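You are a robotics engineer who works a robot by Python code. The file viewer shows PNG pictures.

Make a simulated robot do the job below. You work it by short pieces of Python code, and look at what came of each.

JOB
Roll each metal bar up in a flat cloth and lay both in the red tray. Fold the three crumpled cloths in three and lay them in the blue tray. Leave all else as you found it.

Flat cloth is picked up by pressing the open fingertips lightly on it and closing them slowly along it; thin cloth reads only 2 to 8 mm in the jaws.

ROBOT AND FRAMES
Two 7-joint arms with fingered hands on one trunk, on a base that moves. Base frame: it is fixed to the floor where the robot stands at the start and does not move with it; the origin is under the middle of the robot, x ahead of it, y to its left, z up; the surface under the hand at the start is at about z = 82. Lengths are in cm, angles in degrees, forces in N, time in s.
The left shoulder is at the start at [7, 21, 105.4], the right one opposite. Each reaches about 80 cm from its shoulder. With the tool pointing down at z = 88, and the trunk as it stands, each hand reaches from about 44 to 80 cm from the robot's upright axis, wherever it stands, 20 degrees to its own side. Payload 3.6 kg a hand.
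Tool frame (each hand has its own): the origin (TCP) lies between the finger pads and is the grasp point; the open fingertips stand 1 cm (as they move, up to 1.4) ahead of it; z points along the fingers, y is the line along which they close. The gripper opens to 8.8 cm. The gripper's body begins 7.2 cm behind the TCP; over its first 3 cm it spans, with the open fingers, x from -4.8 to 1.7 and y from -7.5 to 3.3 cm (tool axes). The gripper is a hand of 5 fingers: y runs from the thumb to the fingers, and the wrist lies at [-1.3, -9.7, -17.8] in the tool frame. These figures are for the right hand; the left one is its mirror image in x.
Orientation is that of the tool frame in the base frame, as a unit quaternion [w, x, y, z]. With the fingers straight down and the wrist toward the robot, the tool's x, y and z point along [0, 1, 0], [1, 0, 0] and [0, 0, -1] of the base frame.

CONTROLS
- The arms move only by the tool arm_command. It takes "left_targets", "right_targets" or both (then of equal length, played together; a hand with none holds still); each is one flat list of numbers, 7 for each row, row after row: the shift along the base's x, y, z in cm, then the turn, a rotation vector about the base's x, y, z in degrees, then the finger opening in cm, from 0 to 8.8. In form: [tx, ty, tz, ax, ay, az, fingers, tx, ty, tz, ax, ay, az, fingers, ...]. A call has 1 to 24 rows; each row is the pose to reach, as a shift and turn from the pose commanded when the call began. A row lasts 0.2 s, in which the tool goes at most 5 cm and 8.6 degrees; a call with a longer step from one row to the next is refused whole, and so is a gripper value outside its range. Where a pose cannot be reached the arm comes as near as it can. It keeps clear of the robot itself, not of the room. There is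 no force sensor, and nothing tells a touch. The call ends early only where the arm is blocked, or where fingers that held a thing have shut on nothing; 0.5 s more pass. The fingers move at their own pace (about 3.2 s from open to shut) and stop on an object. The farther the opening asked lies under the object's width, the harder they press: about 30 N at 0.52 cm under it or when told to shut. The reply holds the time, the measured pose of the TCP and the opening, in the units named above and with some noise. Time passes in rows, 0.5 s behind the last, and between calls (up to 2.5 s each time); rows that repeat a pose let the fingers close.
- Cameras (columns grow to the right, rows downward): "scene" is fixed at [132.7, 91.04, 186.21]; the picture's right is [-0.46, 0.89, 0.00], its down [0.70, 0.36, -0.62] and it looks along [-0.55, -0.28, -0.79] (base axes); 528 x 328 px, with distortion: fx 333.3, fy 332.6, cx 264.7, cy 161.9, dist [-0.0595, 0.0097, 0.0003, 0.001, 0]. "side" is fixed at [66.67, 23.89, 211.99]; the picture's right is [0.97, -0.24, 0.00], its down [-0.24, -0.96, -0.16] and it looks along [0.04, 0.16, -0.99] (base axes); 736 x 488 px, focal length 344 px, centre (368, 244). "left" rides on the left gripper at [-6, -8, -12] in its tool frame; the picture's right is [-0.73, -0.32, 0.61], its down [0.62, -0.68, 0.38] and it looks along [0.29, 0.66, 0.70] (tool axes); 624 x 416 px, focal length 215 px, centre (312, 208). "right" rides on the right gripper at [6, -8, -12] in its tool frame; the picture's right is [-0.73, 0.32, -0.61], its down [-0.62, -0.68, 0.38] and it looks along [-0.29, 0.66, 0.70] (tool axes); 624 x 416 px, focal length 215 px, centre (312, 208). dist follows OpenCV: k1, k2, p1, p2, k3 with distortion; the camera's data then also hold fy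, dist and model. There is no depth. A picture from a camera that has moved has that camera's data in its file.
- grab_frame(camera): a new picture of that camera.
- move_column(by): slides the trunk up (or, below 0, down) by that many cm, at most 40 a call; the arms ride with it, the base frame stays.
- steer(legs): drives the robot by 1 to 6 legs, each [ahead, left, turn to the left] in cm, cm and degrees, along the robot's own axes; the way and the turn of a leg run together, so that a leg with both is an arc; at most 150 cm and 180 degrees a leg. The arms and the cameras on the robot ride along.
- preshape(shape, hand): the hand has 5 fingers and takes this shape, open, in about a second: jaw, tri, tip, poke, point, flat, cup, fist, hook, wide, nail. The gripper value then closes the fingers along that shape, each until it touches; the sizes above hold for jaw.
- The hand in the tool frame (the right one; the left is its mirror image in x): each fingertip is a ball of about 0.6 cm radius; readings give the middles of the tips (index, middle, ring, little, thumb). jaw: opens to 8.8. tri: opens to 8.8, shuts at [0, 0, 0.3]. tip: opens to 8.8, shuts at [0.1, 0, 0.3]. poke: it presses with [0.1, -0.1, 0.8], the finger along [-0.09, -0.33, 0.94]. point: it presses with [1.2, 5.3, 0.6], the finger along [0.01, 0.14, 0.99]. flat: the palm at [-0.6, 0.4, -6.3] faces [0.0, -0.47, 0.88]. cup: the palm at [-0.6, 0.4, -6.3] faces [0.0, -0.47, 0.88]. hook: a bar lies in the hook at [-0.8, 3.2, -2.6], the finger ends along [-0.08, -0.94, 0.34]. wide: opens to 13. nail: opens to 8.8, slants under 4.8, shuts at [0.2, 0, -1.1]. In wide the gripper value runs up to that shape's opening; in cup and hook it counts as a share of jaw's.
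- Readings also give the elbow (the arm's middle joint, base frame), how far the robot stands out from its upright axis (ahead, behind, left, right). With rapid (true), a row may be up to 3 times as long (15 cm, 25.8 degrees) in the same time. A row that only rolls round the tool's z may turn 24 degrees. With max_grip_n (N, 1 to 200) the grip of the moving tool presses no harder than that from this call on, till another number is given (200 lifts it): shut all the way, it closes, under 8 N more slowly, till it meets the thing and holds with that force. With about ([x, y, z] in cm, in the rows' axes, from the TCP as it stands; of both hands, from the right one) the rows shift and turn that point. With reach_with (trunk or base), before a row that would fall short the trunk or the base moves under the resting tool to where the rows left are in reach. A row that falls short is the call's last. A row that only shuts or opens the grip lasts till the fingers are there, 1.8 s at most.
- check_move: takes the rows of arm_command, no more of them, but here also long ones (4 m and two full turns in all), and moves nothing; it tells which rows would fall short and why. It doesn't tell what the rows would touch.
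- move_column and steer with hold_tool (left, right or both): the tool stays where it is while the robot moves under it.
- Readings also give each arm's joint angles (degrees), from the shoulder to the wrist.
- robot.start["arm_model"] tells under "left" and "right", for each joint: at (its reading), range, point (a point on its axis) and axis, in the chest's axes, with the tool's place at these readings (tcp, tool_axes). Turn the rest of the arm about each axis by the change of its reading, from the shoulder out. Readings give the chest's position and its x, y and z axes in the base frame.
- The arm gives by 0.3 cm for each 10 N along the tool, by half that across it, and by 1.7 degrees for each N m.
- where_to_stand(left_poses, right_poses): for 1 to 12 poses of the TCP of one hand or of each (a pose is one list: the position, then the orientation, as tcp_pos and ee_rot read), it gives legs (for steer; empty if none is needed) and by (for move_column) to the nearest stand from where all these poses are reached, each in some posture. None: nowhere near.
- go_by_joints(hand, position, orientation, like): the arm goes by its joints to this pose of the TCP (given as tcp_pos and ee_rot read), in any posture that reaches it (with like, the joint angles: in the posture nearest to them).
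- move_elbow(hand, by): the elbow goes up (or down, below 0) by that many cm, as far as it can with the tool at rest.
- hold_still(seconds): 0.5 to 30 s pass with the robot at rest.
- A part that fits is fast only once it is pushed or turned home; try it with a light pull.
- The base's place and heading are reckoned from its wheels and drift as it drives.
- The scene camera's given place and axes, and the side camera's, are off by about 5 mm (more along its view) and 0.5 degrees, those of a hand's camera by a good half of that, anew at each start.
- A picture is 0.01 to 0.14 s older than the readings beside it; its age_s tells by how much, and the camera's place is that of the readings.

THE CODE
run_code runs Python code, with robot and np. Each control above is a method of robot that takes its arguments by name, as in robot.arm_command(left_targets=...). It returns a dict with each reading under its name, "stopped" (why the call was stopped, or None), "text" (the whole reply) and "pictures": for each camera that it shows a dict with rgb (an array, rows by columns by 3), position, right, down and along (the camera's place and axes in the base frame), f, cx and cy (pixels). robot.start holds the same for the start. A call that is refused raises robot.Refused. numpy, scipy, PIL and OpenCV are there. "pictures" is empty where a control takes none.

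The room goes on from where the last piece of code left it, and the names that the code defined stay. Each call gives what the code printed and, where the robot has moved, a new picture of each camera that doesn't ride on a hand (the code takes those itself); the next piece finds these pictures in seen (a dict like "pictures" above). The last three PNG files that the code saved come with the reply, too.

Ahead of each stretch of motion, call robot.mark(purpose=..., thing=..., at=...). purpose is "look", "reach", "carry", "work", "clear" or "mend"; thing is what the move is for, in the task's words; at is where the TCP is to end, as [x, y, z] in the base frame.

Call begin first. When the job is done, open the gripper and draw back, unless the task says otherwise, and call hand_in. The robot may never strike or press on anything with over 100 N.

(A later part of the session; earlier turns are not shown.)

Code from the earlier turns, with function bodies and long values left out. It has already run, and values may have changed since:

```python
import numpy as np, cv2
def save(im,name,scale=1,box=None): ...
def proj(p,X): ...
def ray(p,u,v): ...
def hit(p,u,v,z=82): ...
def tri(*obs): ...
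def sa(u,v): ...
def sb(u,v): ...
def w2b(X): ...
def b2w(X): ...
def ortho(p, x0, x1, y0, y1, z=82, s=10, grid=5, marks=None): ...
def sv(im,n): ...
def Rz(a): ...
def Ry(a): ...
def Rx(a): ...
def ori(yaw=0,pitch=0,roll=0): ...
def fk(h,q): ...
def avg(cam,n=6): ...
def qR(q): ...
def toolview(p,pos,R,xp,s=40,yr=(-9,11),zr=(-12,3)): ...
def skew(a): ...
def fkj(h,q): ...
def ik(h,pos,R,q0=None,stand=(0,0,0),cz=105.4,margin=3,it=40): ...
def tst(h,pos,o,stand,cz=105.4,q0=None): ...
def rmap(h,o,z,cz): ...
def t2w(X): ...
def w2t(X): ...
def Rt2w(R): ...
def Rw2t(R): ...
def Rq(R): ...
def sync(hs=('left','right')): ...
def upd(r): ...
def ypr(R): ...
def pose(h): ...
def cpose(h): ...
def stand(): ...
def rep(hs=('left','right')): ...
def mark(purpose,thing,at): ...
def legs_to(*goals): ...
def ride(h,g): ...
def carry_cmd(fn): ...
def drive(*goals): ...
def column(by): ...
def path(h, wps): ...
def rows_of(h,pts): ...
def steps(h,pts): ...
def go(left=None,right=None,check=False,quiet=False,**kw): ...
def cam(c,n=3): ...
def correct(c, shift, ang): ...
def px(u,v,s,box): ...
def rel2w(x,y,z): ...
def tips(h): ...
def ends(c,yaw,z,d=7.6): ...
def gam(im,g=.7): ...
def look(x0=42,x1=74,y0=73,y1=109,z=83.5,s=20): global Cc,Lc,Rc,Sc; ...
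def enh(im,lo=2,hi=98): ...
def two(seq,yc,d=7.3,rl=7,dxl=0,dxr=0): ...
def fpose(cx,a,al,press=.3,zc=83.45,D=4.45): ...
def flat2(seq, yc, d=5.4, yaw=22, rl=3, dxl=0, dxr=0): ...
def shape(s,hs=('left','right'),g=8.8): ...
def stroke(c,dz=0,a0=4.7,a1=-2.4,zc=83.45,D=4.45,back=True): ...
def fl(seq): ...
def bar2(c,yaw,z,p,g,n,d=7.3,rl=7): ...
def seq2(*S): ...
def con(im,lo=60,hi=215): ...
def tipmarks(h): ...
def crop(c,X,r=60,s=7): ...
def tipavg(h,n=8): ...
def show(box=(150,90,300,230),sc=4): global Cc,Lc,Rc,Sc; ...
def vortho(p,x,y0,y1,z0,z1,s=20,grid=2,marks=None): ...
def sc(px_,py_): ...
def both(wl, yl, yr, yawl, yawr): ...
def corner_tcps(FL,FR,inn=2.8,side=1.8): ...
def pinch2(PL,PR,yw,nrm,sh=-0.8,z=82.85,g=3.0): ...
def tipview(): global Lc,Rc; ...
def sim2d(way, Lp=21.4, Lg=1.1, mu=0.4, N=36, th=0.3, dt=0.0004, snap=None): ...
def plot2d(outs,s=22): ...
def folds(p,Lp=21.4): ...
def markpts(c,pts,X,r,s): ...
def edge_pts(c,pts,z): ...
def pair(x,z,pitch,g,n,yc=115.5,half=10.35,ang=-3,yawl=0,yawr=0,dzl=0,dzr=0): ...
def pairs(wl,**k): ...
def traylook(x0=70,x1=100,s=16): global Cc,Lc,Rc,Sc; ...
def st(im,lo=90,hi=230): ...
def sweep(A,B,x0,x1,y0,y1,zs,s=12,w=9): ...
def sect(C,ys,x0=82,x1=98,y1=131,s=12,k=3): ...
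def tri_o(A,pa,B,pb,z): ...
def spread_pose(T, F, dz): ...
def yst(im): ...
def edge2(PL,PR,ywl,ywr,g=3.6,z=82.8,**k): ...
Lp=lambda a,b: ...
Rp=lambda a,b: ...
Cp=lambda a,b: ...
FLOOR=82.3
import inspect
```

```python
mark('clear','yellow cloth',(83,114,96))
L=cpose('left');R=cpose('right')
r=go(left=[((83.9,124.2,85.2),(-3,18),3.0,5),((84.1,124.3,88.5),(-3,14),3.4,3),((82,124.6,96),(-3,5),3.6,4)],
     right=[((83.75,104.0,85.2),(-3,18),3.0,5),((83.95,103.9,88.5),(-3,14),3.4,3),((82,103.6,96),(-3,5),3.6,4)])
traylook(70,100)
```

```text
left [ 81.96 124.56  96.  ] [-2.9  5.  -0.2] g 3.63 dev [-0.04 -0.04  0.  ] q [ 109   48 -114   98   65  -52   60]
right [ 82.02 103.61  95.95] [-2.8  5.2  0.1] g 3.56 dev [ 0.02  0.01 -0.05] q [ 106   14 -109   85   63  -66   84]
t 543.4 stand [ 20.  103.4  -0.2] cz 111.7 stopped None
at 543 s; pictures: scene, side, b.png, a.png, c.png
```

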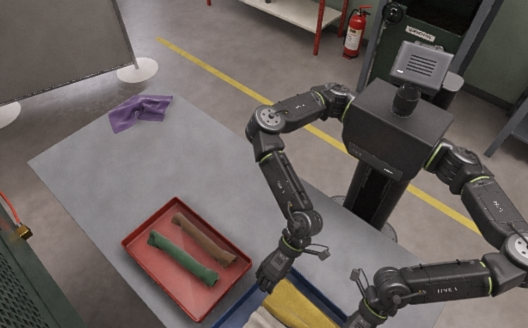

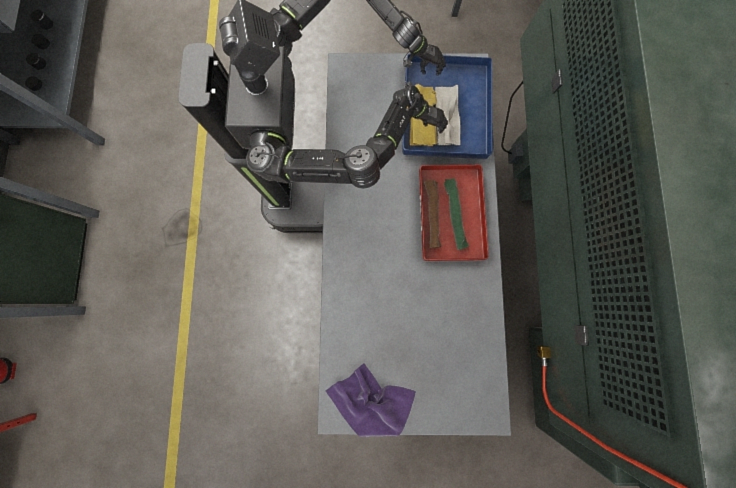

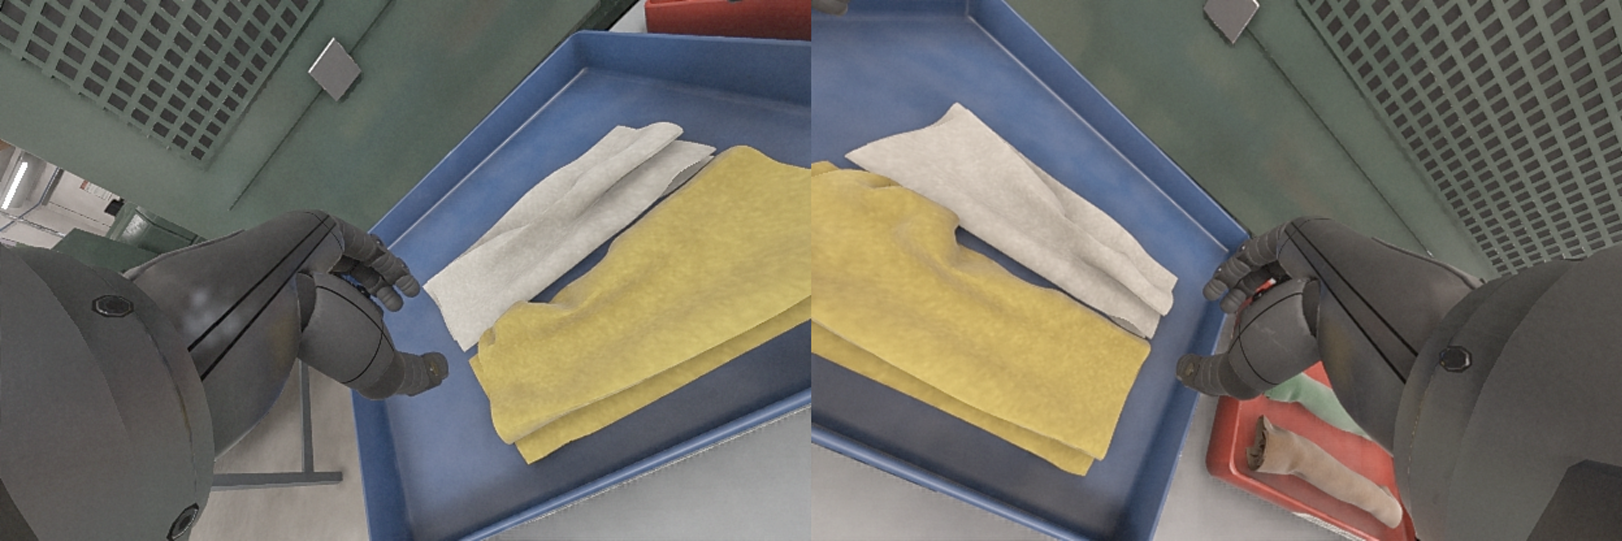

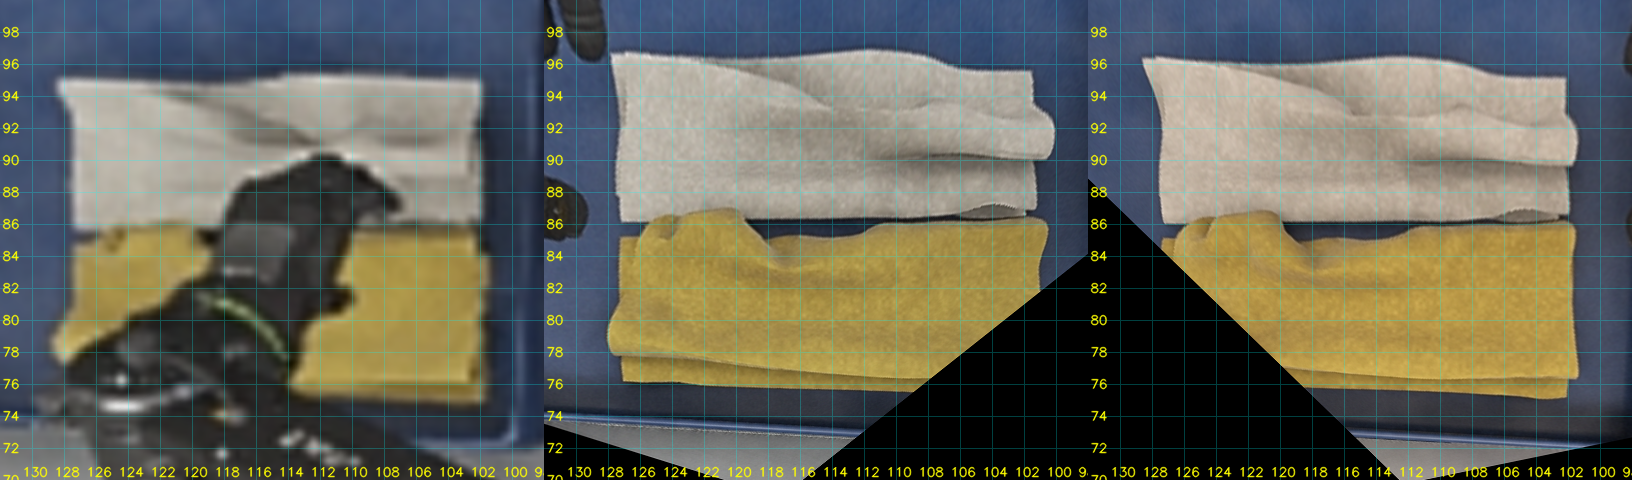

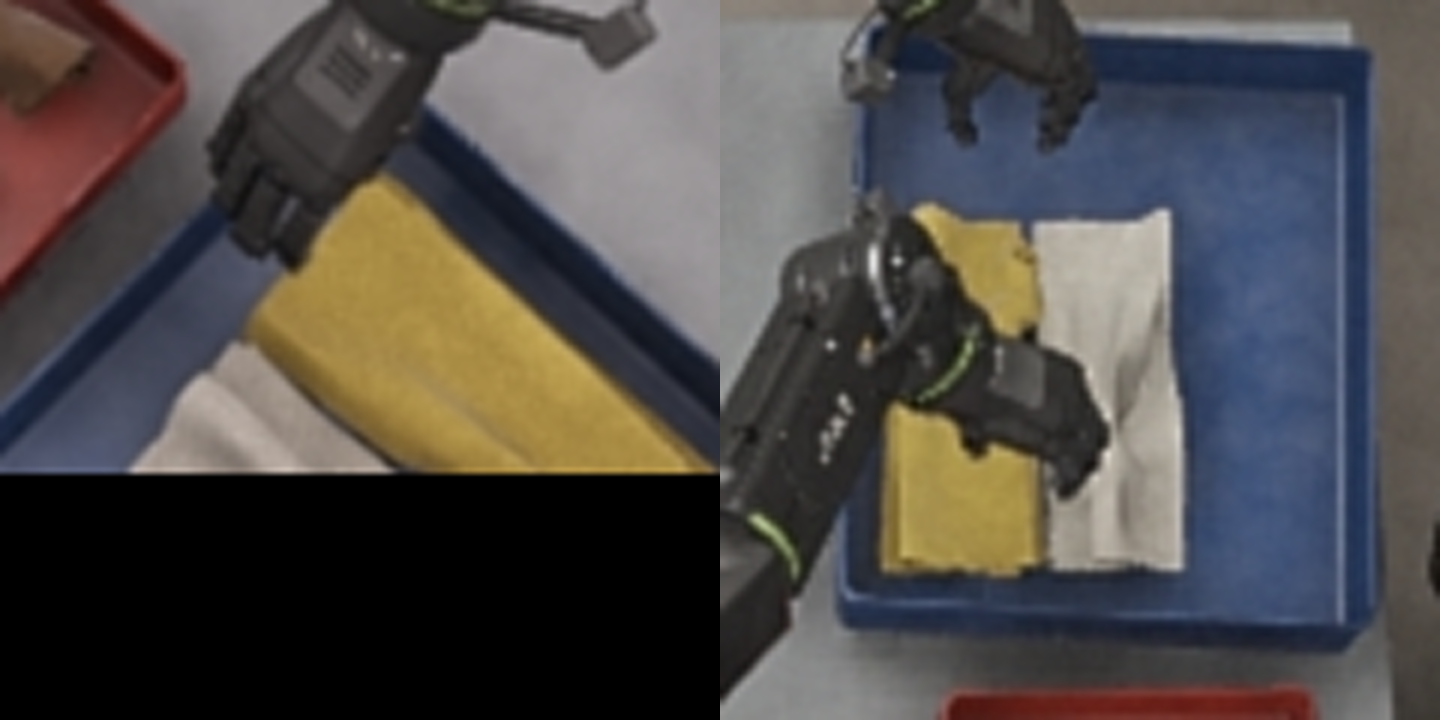

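```python
Sc=cam('side',8);Cc=cam('scene',8)
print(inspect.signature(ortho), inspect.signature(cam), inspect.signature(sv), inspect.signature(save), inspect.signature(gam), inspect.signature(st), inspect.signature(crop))
a=ortho(Sc,38,82,-12,24,82.5,22,2)
b=ortho(Cc,38,82,-12,24,82.5,22,2)
print(type(a),getattr(a,'shape',None),getattr(a,'size',None))
```

```text
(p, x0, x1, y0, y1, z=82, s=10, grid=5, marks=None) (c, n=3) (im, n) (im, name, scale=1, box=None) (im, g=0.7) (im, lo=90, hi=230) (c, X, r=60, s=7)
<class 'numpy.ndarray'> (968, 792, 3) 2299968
at 543 s; pictures: none, as the robot has not moved
```

```python
sv(np.hstack([gam(a,0.6),gam(b,0.6)]),'a.png')
import inspect
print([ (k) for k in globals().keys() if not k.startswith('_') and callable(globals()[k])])
sv(np.hstack([gam(crop(Sc,(60,7,82),55,7),0.6),gam(crop(Cc,(60,7,82),55,7),0.6)]),'b.png')
```

```text
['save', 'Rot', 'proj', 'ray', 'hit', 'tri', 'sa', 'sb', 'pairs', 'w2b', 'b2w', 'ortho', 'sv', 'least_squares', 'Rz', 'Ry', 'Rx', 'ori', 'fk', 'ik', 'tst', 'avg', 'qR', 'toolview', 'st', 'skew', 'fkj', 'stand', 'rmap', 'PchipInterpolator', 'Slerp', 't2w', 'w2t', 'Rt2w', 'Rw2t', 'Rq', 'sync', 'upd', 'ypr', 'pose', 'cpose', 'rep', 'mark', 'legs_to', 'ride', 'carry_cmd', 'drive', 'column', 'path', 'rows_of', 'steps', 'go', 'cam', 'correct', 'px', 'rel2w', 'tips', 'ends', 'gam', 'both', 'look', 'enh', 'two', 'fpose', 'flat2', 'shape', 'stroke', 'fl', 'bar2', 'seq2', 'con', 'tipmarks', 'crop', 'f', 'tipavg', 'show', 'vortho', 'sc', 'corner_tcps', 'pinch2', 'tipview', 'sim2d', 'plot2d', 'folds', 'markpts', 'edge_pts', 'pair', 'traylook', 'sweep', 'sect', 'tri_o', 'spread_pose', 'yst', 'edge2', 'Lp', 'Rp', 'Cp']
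at 543 s; pictures: a.png, b.png
```

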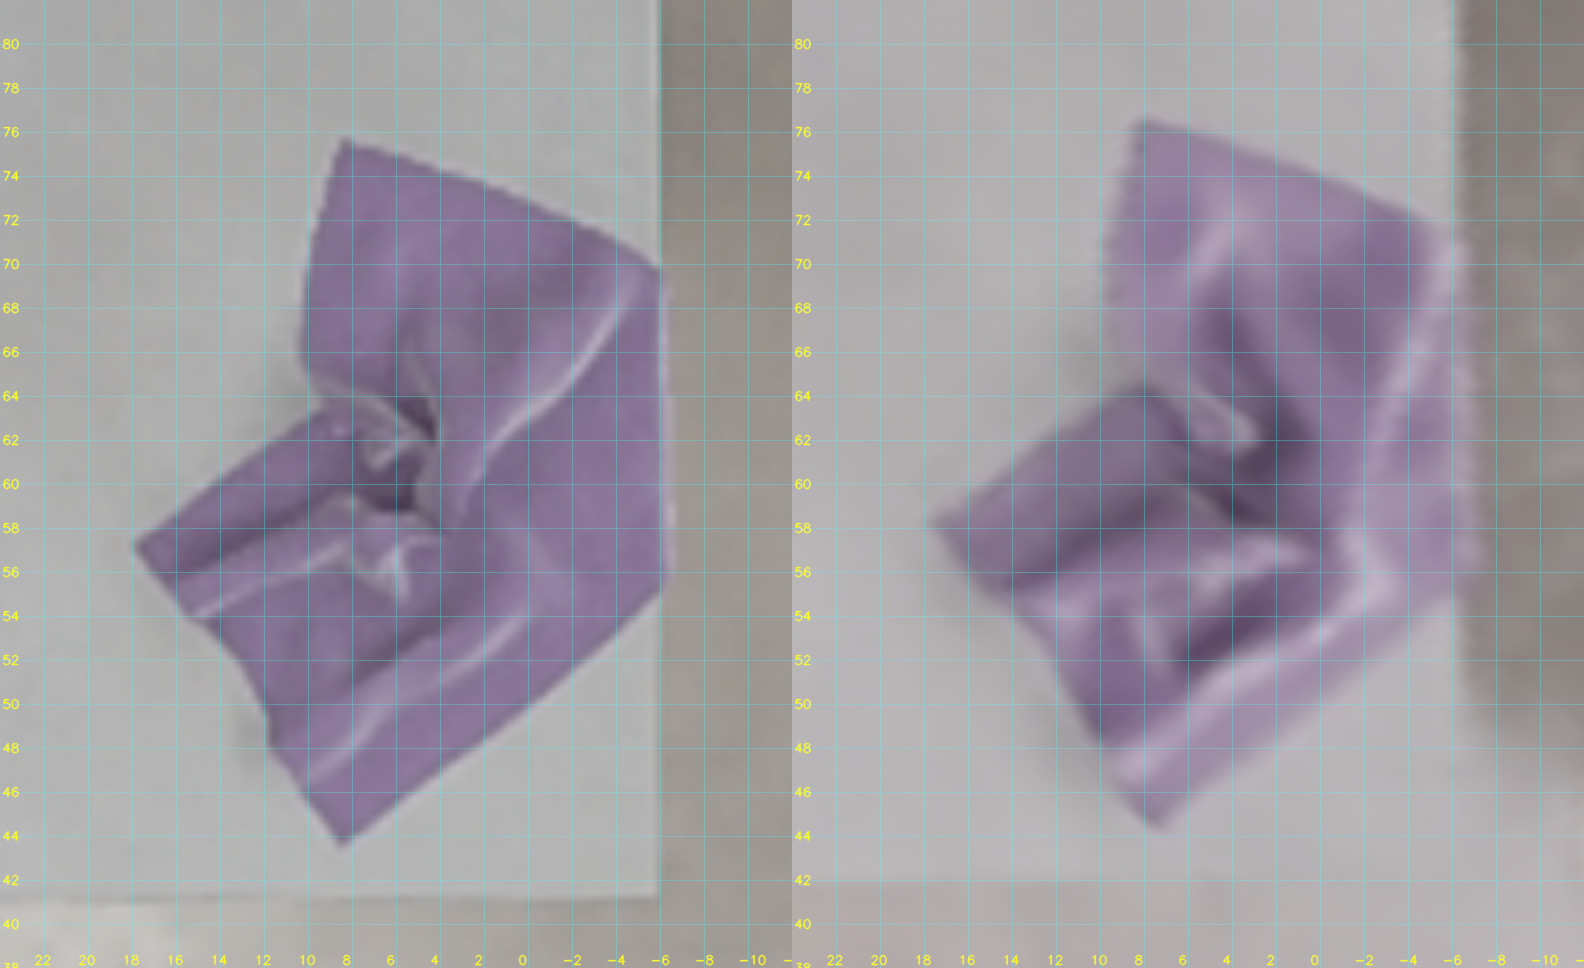

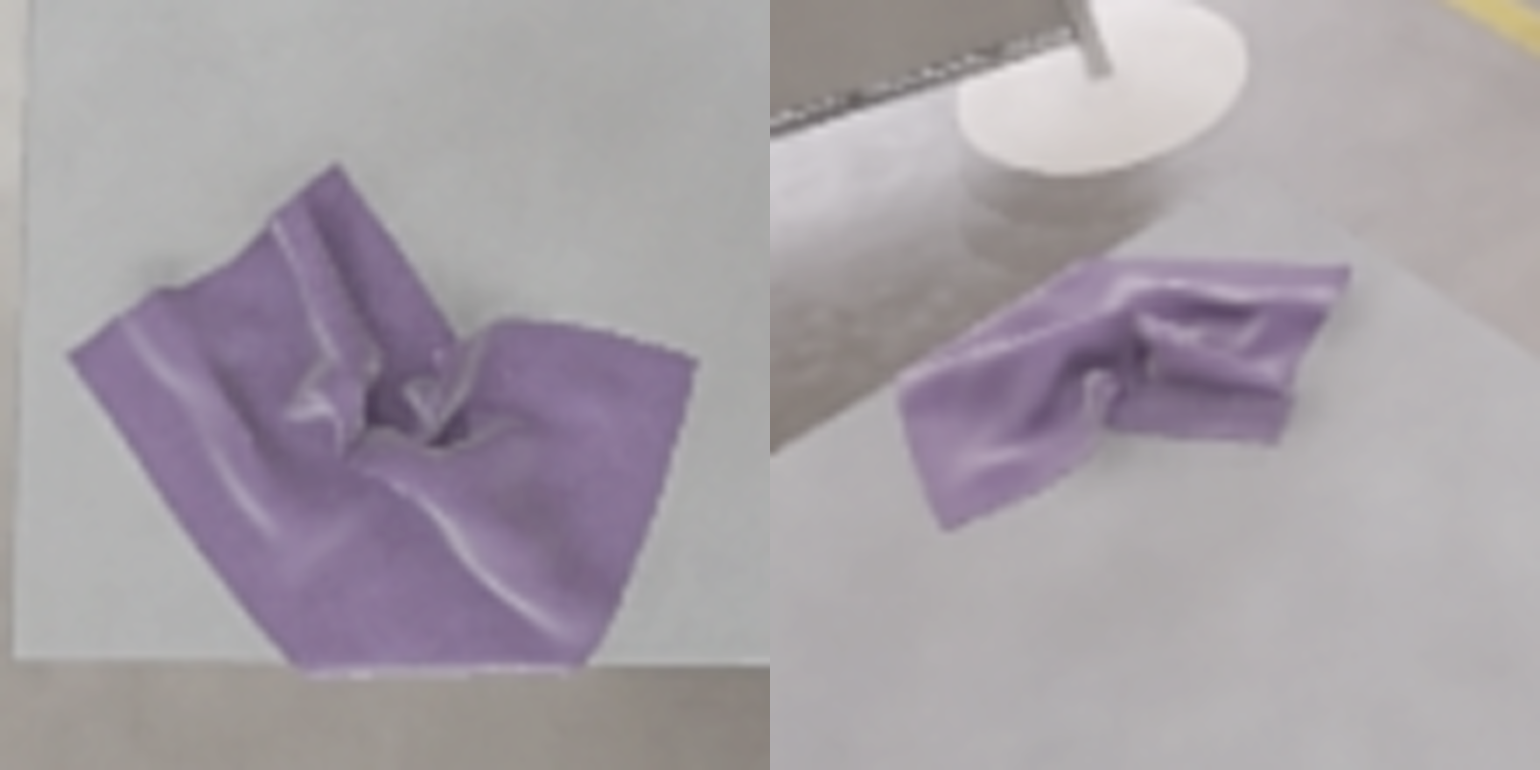

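```python
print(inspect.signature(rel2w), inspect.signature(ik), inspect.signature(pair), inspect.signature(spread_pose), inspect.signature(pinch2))
G=np.array([12.3,51.2,-45.0])
def rel_from(G,p):
    c,s=np.cos(np.radians(G[2])),np.sin(np.radians(G[2]))
    d=np.array(p[:2])-G[:2]
    return np.array([c*d[0]+s*d[1],-s*d[0]+c*d[1]])
def abs_from(G,q):
    c,s=np.cos(np.radians(G[2])),np.sin(np.radians(G[2]))
    return G[:2]+np.array([c*q[0]-s*q[1],s*q[0]+c*q[1]])
S0=np.array(stand())
hl=abs_from(S0,rel_from(G,(57.6,18.0))); hr=abs_from(S0,rel_from(G,(43.2,7.6)))
print(S0,hl,hr)
kw=dict(left=[((hl[0],hl[1],96),(-66+45+S0[2],4),3.6,6)],right=[((hr[0],hr[1],96),(-40+45+S0[2],4),3.6,6)])
r=go(check=True,**kw);print(r['text'][:600])
```

```text
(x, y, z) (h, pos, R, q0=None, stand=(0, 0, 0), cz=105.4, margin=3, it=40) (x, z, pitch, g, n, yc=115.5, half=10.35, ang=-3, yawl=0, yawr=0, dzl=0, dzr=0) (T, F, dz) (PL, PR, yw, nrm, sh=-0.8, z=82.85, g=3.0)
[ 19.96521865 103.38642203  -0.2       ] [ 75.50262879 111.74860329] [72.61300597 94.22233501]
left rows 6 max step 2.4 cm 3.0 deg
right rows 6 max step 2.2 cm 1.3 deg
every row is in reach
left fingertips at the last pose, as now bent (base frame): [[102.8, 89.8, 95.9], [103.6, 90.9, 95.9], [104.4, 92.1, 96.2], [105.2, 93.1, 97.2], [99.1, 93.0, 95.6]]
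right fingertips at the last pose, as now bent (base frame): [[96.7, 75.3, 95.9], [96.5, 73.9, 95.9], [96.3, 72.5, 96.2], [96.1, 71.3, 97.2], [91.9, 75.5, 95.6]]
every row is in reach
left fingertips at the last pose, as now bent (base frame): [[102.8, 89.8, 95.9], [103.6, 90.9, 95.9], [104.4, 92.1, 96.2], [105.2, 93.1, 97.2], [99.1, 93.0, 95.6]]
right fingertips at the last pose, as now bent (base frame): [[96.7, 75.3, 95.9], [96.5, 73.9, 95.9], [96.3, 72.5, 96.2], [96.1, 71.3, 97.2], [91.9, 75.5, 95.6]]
at 543 s; pictures: scene, side
```

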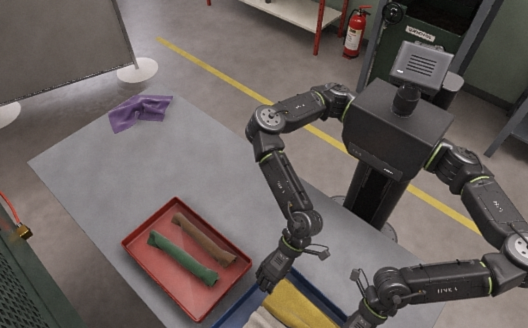

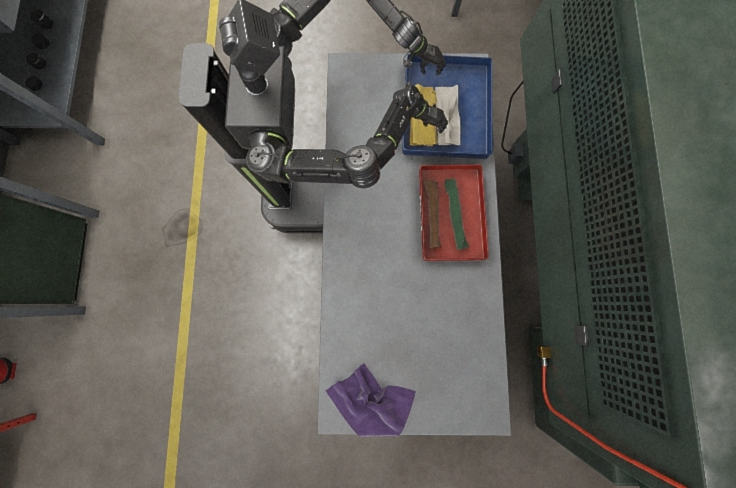

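```python
mark('reach','purple cloth',(50.5,13,96))
go(**kw)
drive(tuple(G))
sync()
rep()
Lc=cam('left');Rc=cam('right');Sc=cam('side',6);Cc=cam('scene',6)
sv(np.hstack([gam(Lc['rgb']),gam(Rc['rgb'])]),'b.png')
ims=[gam(ortho(c,38,80,-10,24,82.3,15,2),0.6) for c in (Sc,Lc,Rc)]
sv(np.hstack(ims),'a.png')
```

```text
left [ 75.47 111.71  95.96] [-21.1   3.9   0.3] g 3.63 dev [-0.03 -0.04 -0.04] q [ 109   40 -111  110   64  -52   62]
right [72.69 94.14 96.01] [ 4.7  4.2 -0.1] g 3.56 dev [ 0.07 -0.08  0.01] q [ 111   38 -112  118   58  -66   85]
t 545.1 stand [ 20.  103.4  -0.2] cz 111.87 stopped None
[[13.3, -52.5, -44.8]]
left [57.58 18.63 96.02] [-65.8   3.9   0.2] g 3.63 dev [-0.05 -0.01 -0.04] q [ 109   40 -111  110   64  -52   62]
right [43.25  8.17 95.97] [-40.1   4.1   0.1] g 3.56 dev [-0.   -0.11  0.01] q [ 111   38 -112  118   58  -66   85]
t 548.6 stand [ 12.2  51.9 -45.1] cz 111.87 stopped None
left [57.58 18.63 96.02] [-65.8   3.9   0.2] g 3.63 dev [0. 0. 0.] q [ 109   40 -111  110   64  -52   62]
right [43.25  8.17 95.97] [-40.1   4.1   0.1] g 3.56 dev [0. 0. 0.] q [ 111   38 -112  118   58  -66   85]
t 548.6 stand [ 12.2  51.9 -45.1] cz 111.87 stopped None
at 549 s; pictures: scene, side, b.png, a.png
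```

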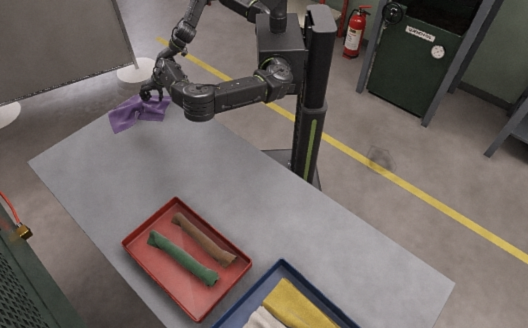

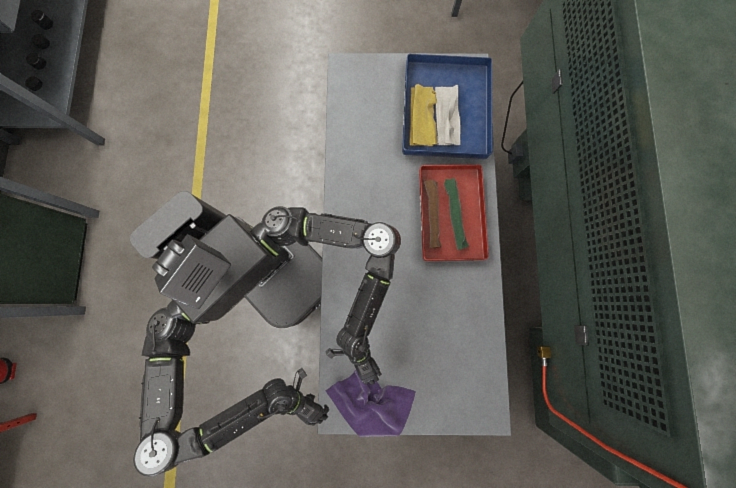

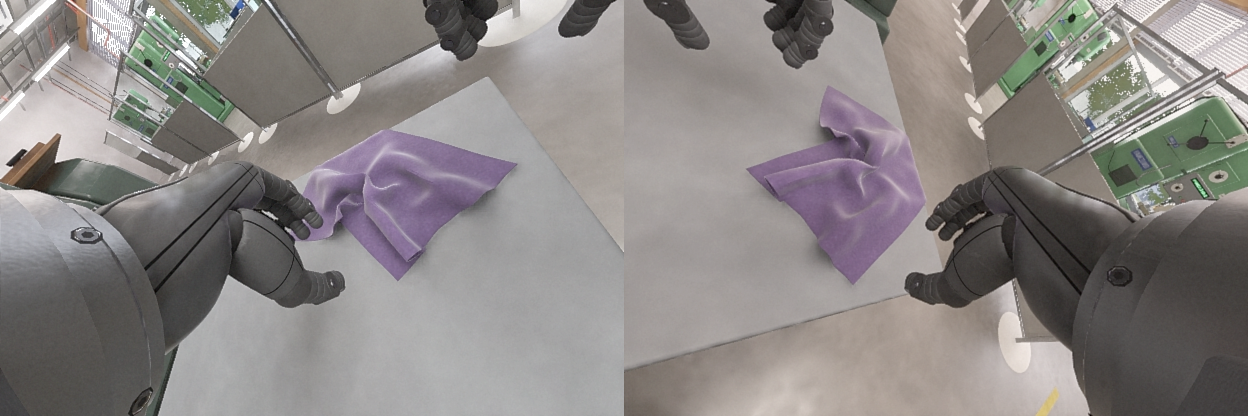

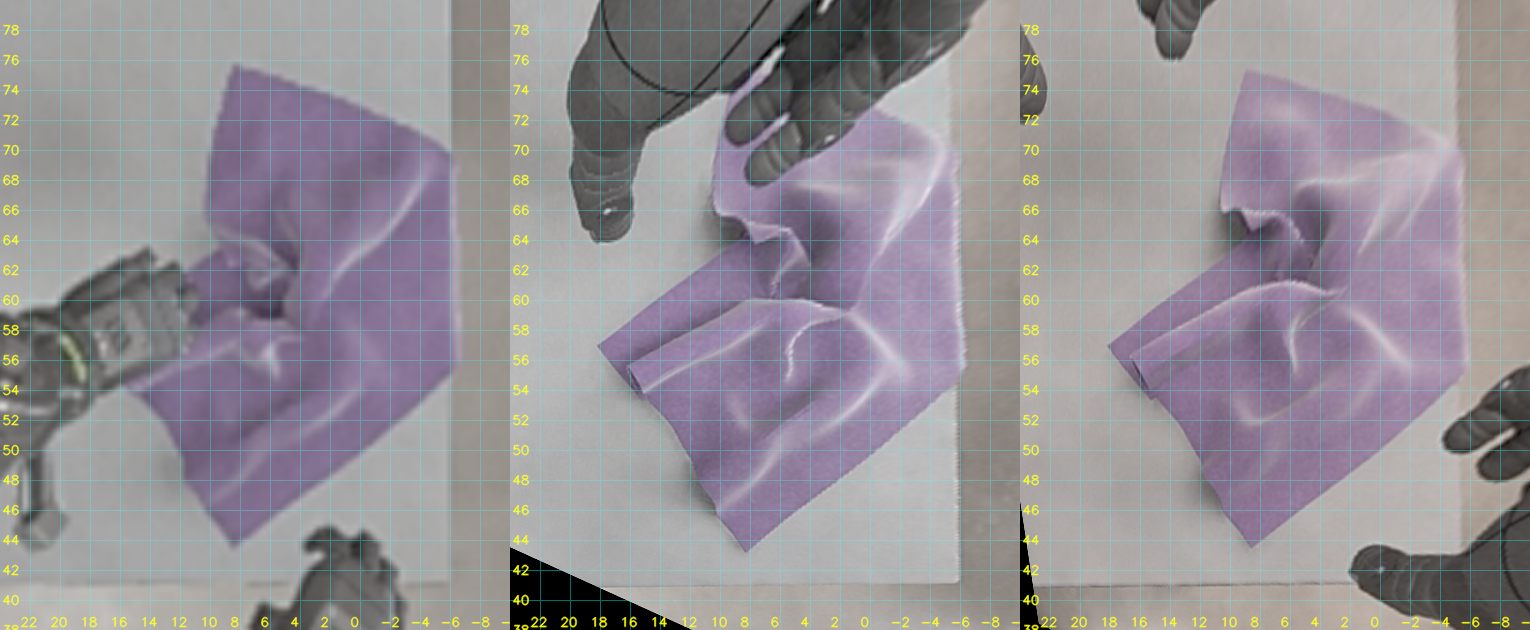

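```python
Lc=cam('left',8);Rc=cam('right',8)
sv(np.hstack([gam(crop(Lc,(55,14,82.5),55,7),0.8),gam(crop(Rc,(55,14,82.5),55,7),0.8)]),'a.png')
sv(np.hstack([gam(crop(Lc,(46,9,82.5),55,7),0.8),gam(crop(Rc,(46,9,82.5),55,7),0.8)]),'b.png')
ims=[gam(ortho(c,40,64,2,22,82.1,36,1),0.7) for c in (Lc,Rc)]
sv(np.hstack(ims),'c.png')
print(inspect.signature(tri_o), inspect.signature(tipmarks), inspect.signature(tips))
```

```text
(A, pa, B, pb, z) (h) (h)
at 549 s; pictures: a.png, b.png, c.png
```

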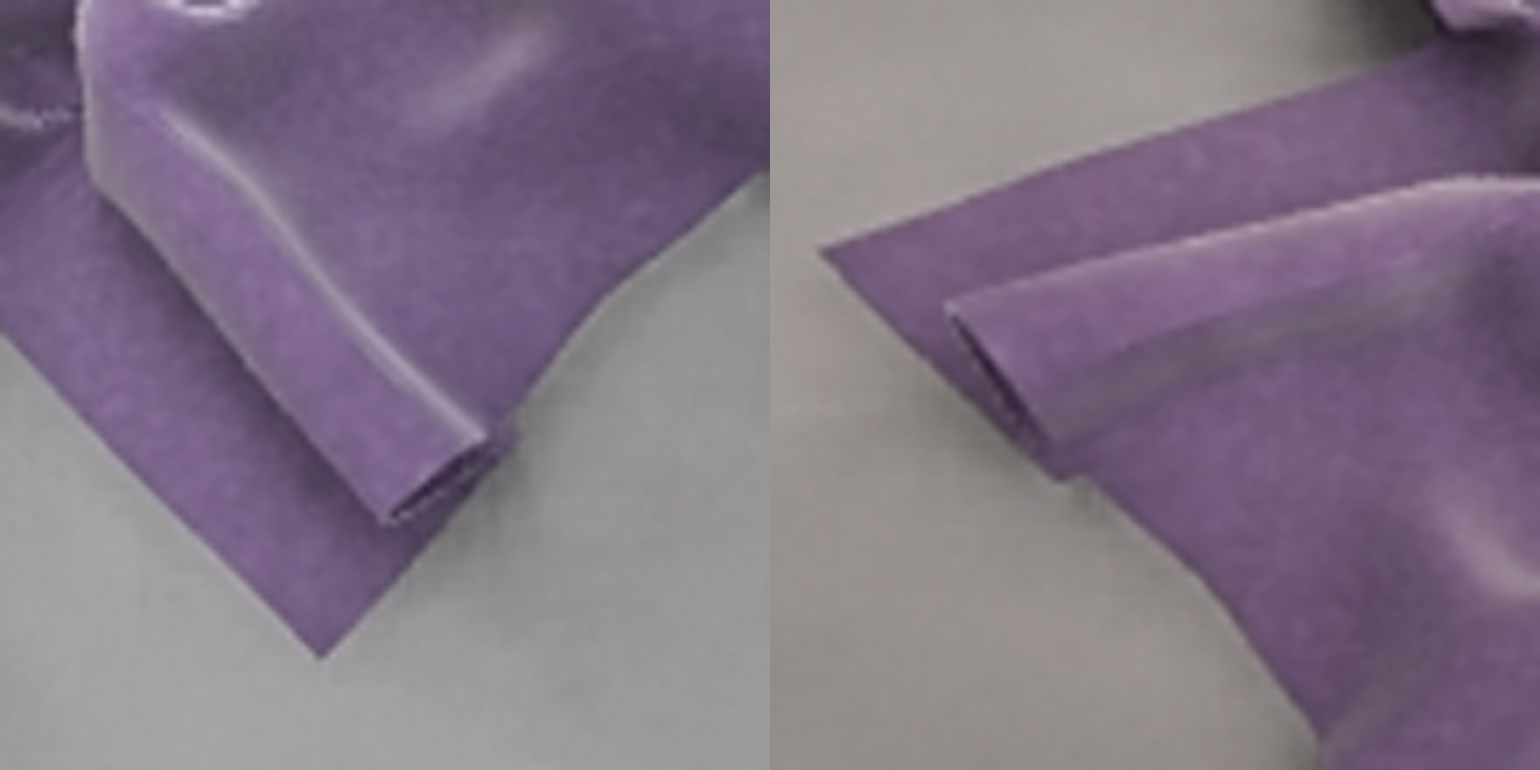

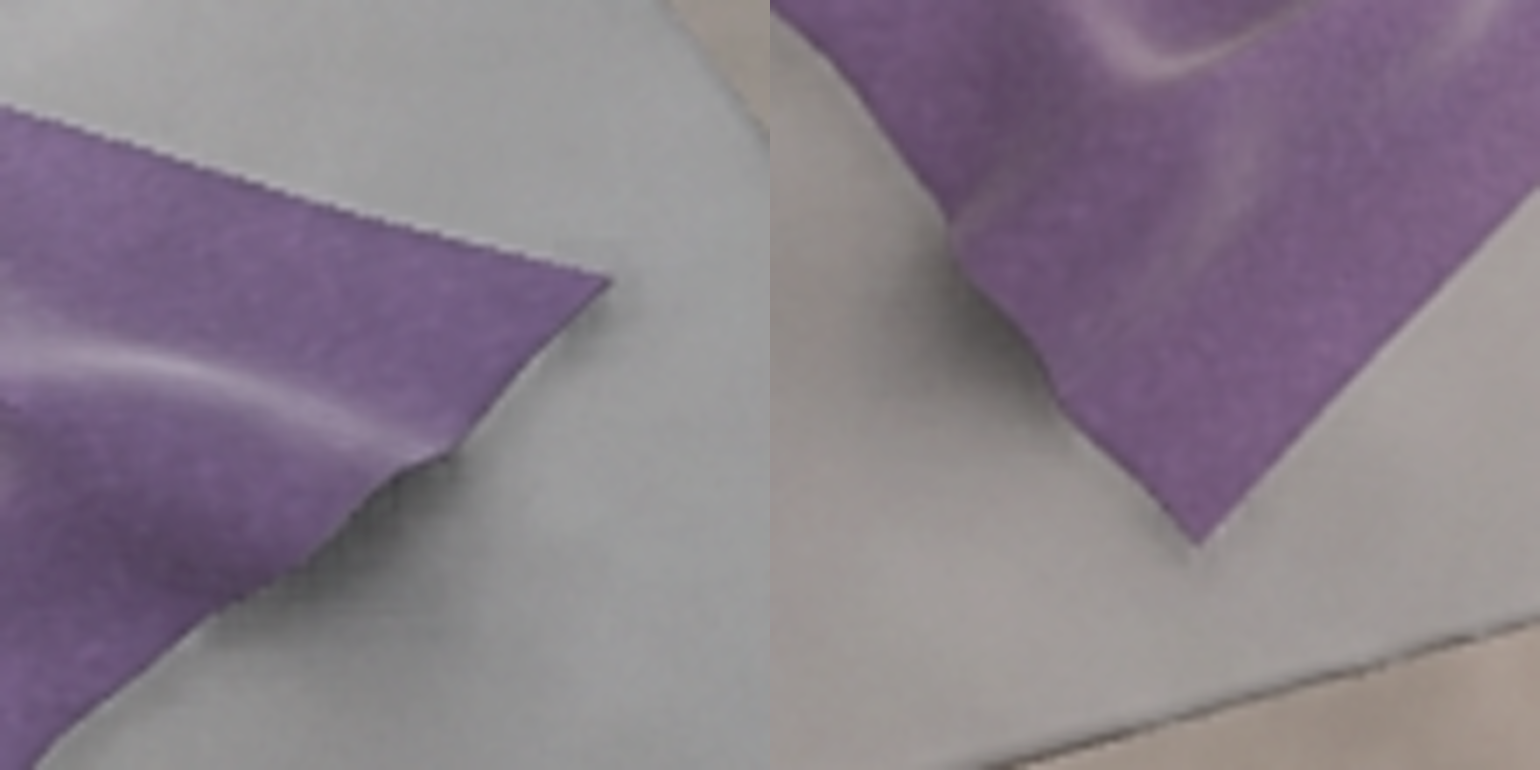

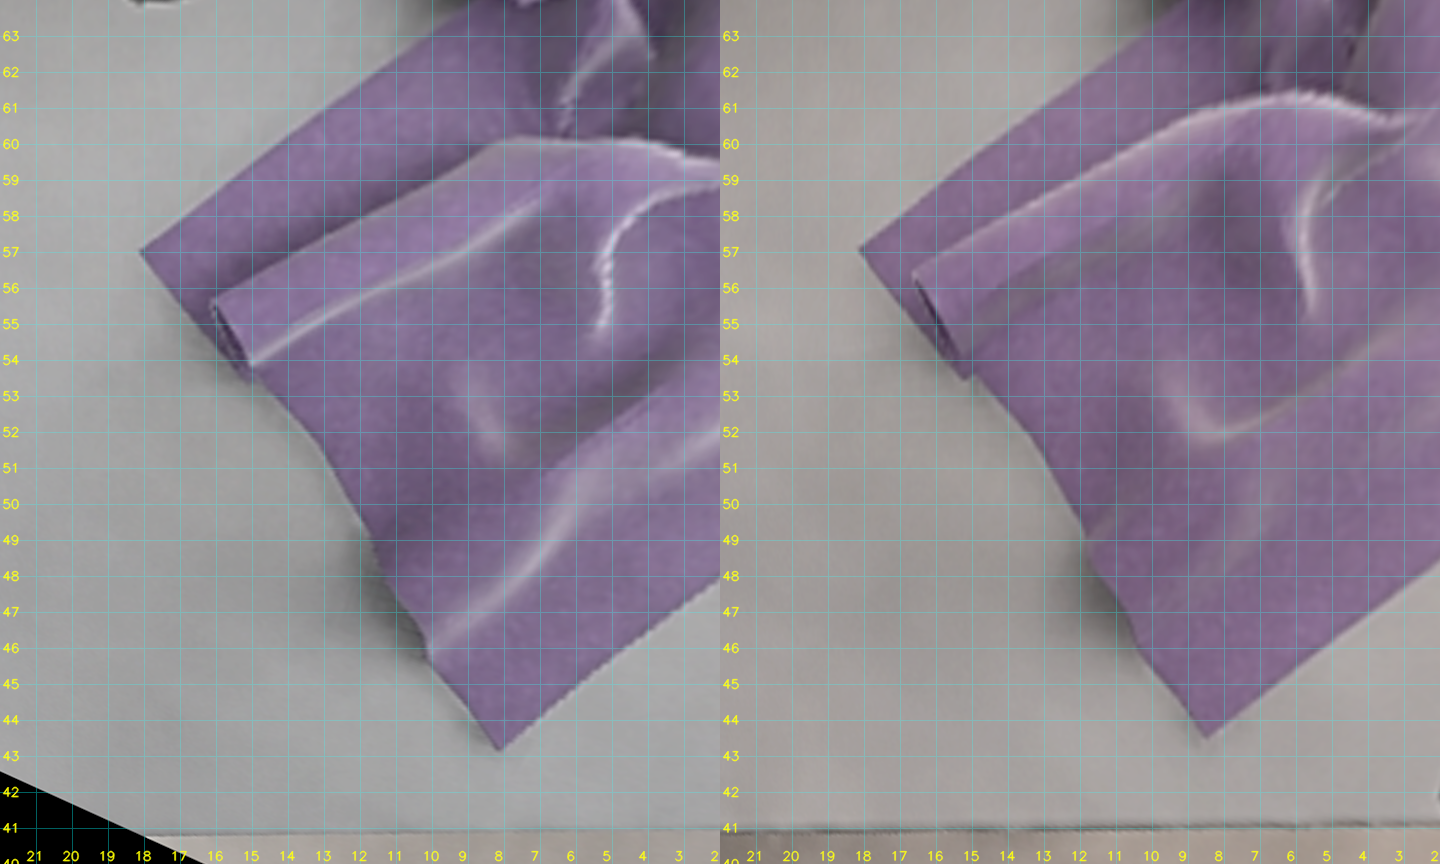

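```python
for n,pa,pb in [('B',(57.05,18.1),(57.1,18.1)),('A',(43.15,8.1),(43.5,8.45)),('pleat',(55.7,16.05),(56.4,16.6)),('pl2',(53.9,15.05),(54.2,15.3)),('bump',(45.85,10.1),(46.15,10.4)),('bump2',(49.0,11.6),(49.0,11.8))]:
    print(n,tri_o(Lc,pa,Rc,pb,82.1))
print(b2w(np.array(Lc['position'])) if 'position' in Lc else Lc.keys(), b2w(np.array(Rc['position'])))
print(tips('left'),pose('left'))
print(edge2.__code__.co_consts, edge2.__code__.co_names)
```

```text
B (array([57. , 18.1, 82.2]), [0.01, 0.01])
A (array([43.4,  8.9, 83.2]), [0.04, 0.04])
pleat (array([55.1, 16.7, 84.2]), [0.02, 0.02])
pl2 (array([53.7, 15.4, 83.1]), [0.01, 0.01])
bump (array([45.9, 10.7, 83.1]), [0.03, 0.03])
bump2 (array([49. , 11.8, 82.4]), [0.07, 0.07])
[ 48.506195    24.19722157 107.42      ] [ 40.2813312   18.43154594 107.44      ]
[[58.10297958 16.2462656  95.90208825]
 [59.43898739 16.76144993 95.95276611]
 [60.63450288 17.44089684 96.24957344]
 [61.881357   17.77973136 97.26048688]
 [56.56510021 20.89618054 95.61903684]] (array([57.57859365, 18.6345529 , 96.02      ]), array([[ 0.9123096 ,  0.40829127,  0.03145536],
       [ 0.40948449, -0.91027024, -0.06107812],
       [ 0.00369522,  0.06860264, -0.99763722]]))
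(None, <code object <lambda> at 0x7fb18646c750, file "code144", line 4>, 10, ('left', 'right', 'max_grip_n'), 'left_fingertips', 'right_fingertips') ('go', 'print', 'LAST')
at 549 s; pictures: none, as the robot has not moved
```

```python
B=np.array([57.05,18.1]);nB=np.array([0.6,-0.8]);tB=np.array([-0.8,-0.6])
PB=B+1.8*nB+1.35*tB;print(PB)
mark('reach','purple cloth',(PB[0],PB[1],82.8))
go(left=[((PB[0],PB[1],84.8),(-53,2.5),3.5,7)])
Lc=cam('left',6);Rc=cam('right',6)
T=tips('left');print(T.round(2))
mk=[(t[0],t[1]) for t in T]
ims=[gam(ortho(c,50,64,8,22,82.2,50,1,mk),0.7) for c in (Lc,Rc)]
sv(np.hstack(ims),'a.png')
sv(np.hstack([gam(Lc['rgb']),gam(Rc['rgb'])]),'b.png')
```

```text
[57.05 15.85]
left [57.02 15.92 84.8 ] [-53.1   2.4  -0.1] g 3.61 dev [-0.03  0.07  0.  ] q [  94   29 -113  101   47  -57   84]
right [43.27  8.24 95.99] [-40.    4.1  -0. ] g 3.56 dev [0.02 0.07 0.02] q [ 111   38 -112  118   58  -66   85]
t 550.5 stand [ 12.2  51.9 -45. ] cz 111.83 stopped None
[[58.06 13.71 84.62]
 [59.25 14.5  84.66]
 [60.27 15.42 84.95]
 [61.43 16.01 85.95]
 [55.64 17.83 84.5 ]]
at 551 s; pictures: scene, side, a.png, b.png
```

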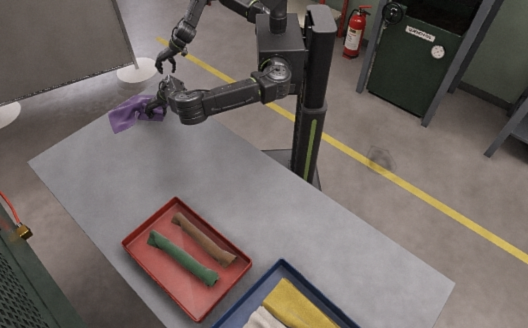

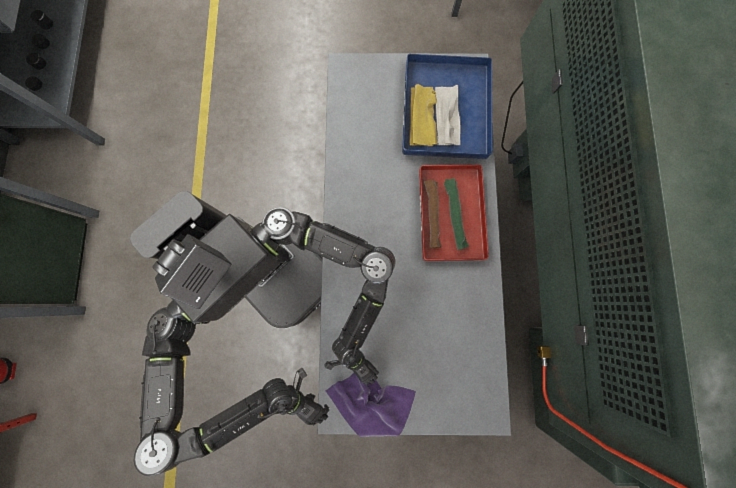

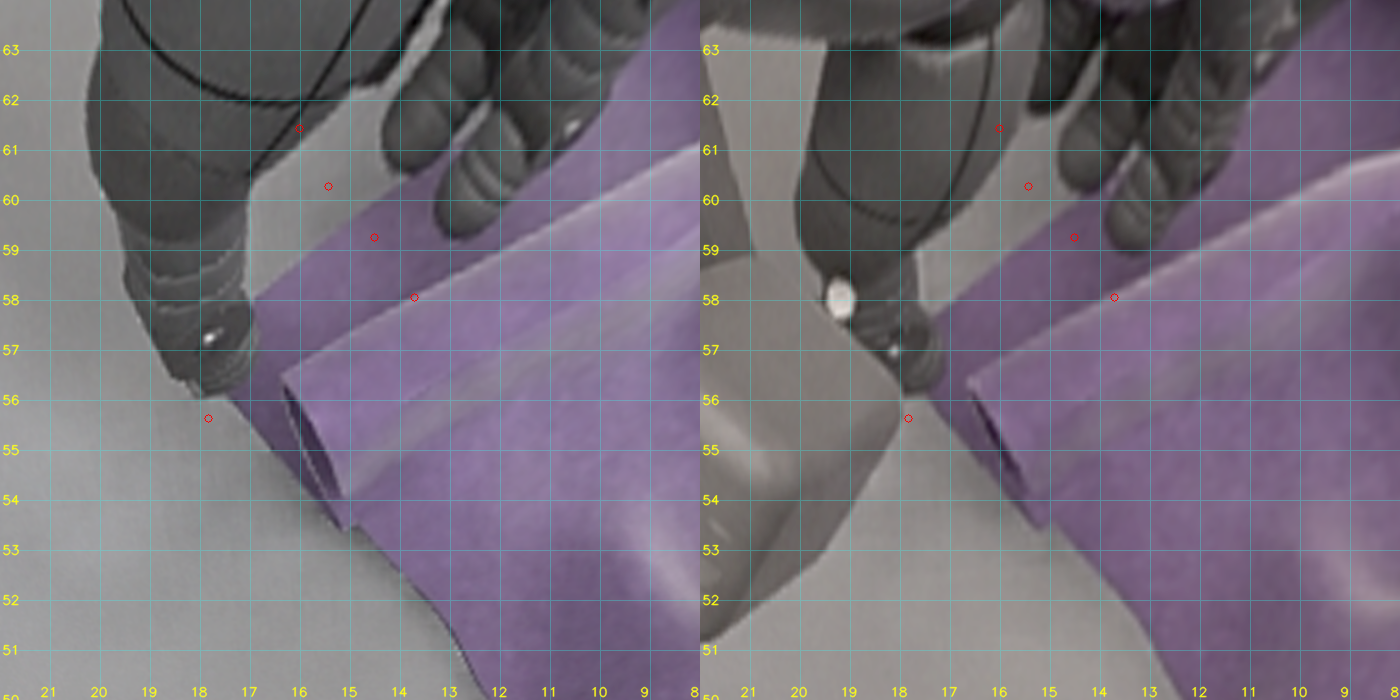

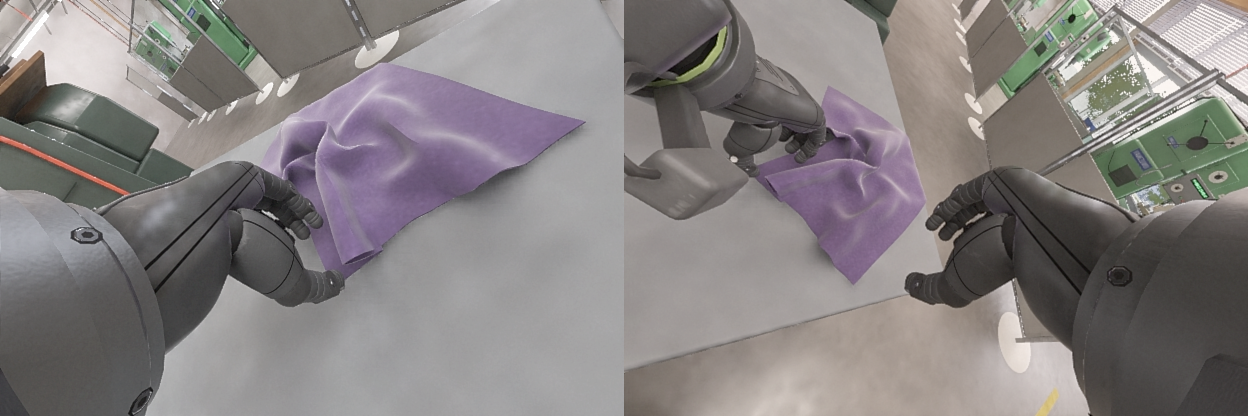

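```python
PB=np.array([57.17,15.82])
try:
    go(left=[((PB[0],PB[1],82.8),(-53,2.5),3.5,3),(None,None,3.5,1),(None,None,0,14),(None,None,0,2)],max_grip_n=10)
except RuntimeError as e: print('ERR',e)
Lc=cam('left',6);Rc=cam('right',6)
T=tips('left');print(T.round(2))
sv(np.hstack([gam(crop(Lc,(57,16,83),60,6.5),0.8),gam(crop(Rc,(57,16,83),40,9.75),0.8)]),'a.png')
sv(np.hstack([gam(Lc['rgb']),gam(Rc['rgb'])]),'b.png')
```

```text
left [57.13 15.84 82.98] [-53.1   2.6  -0.1] g 0.86 dev [-0.04  0.02  0.18] q [  92   28 -113  100   44  -56   84]
right [43.24  8.23 96.  ] [-40.    4.1  -0. ] g 3.56 dev [-0.    0.06  0.03] q [ 111   38 -112  118   58  -66   85]
t 555.5 stand [ 12.2  51.9 -45. ] cz 111.83 stopped None
[[57.36 14.73 82.72]
 [58.44 15.65 82.7 ]
 [59.37 16.76 83.  ]
 [60.41 17.34 83.98]
 [56.96 15.99 82.89]]
at 556 s; pictures: scene, side, a.png, b.png
```

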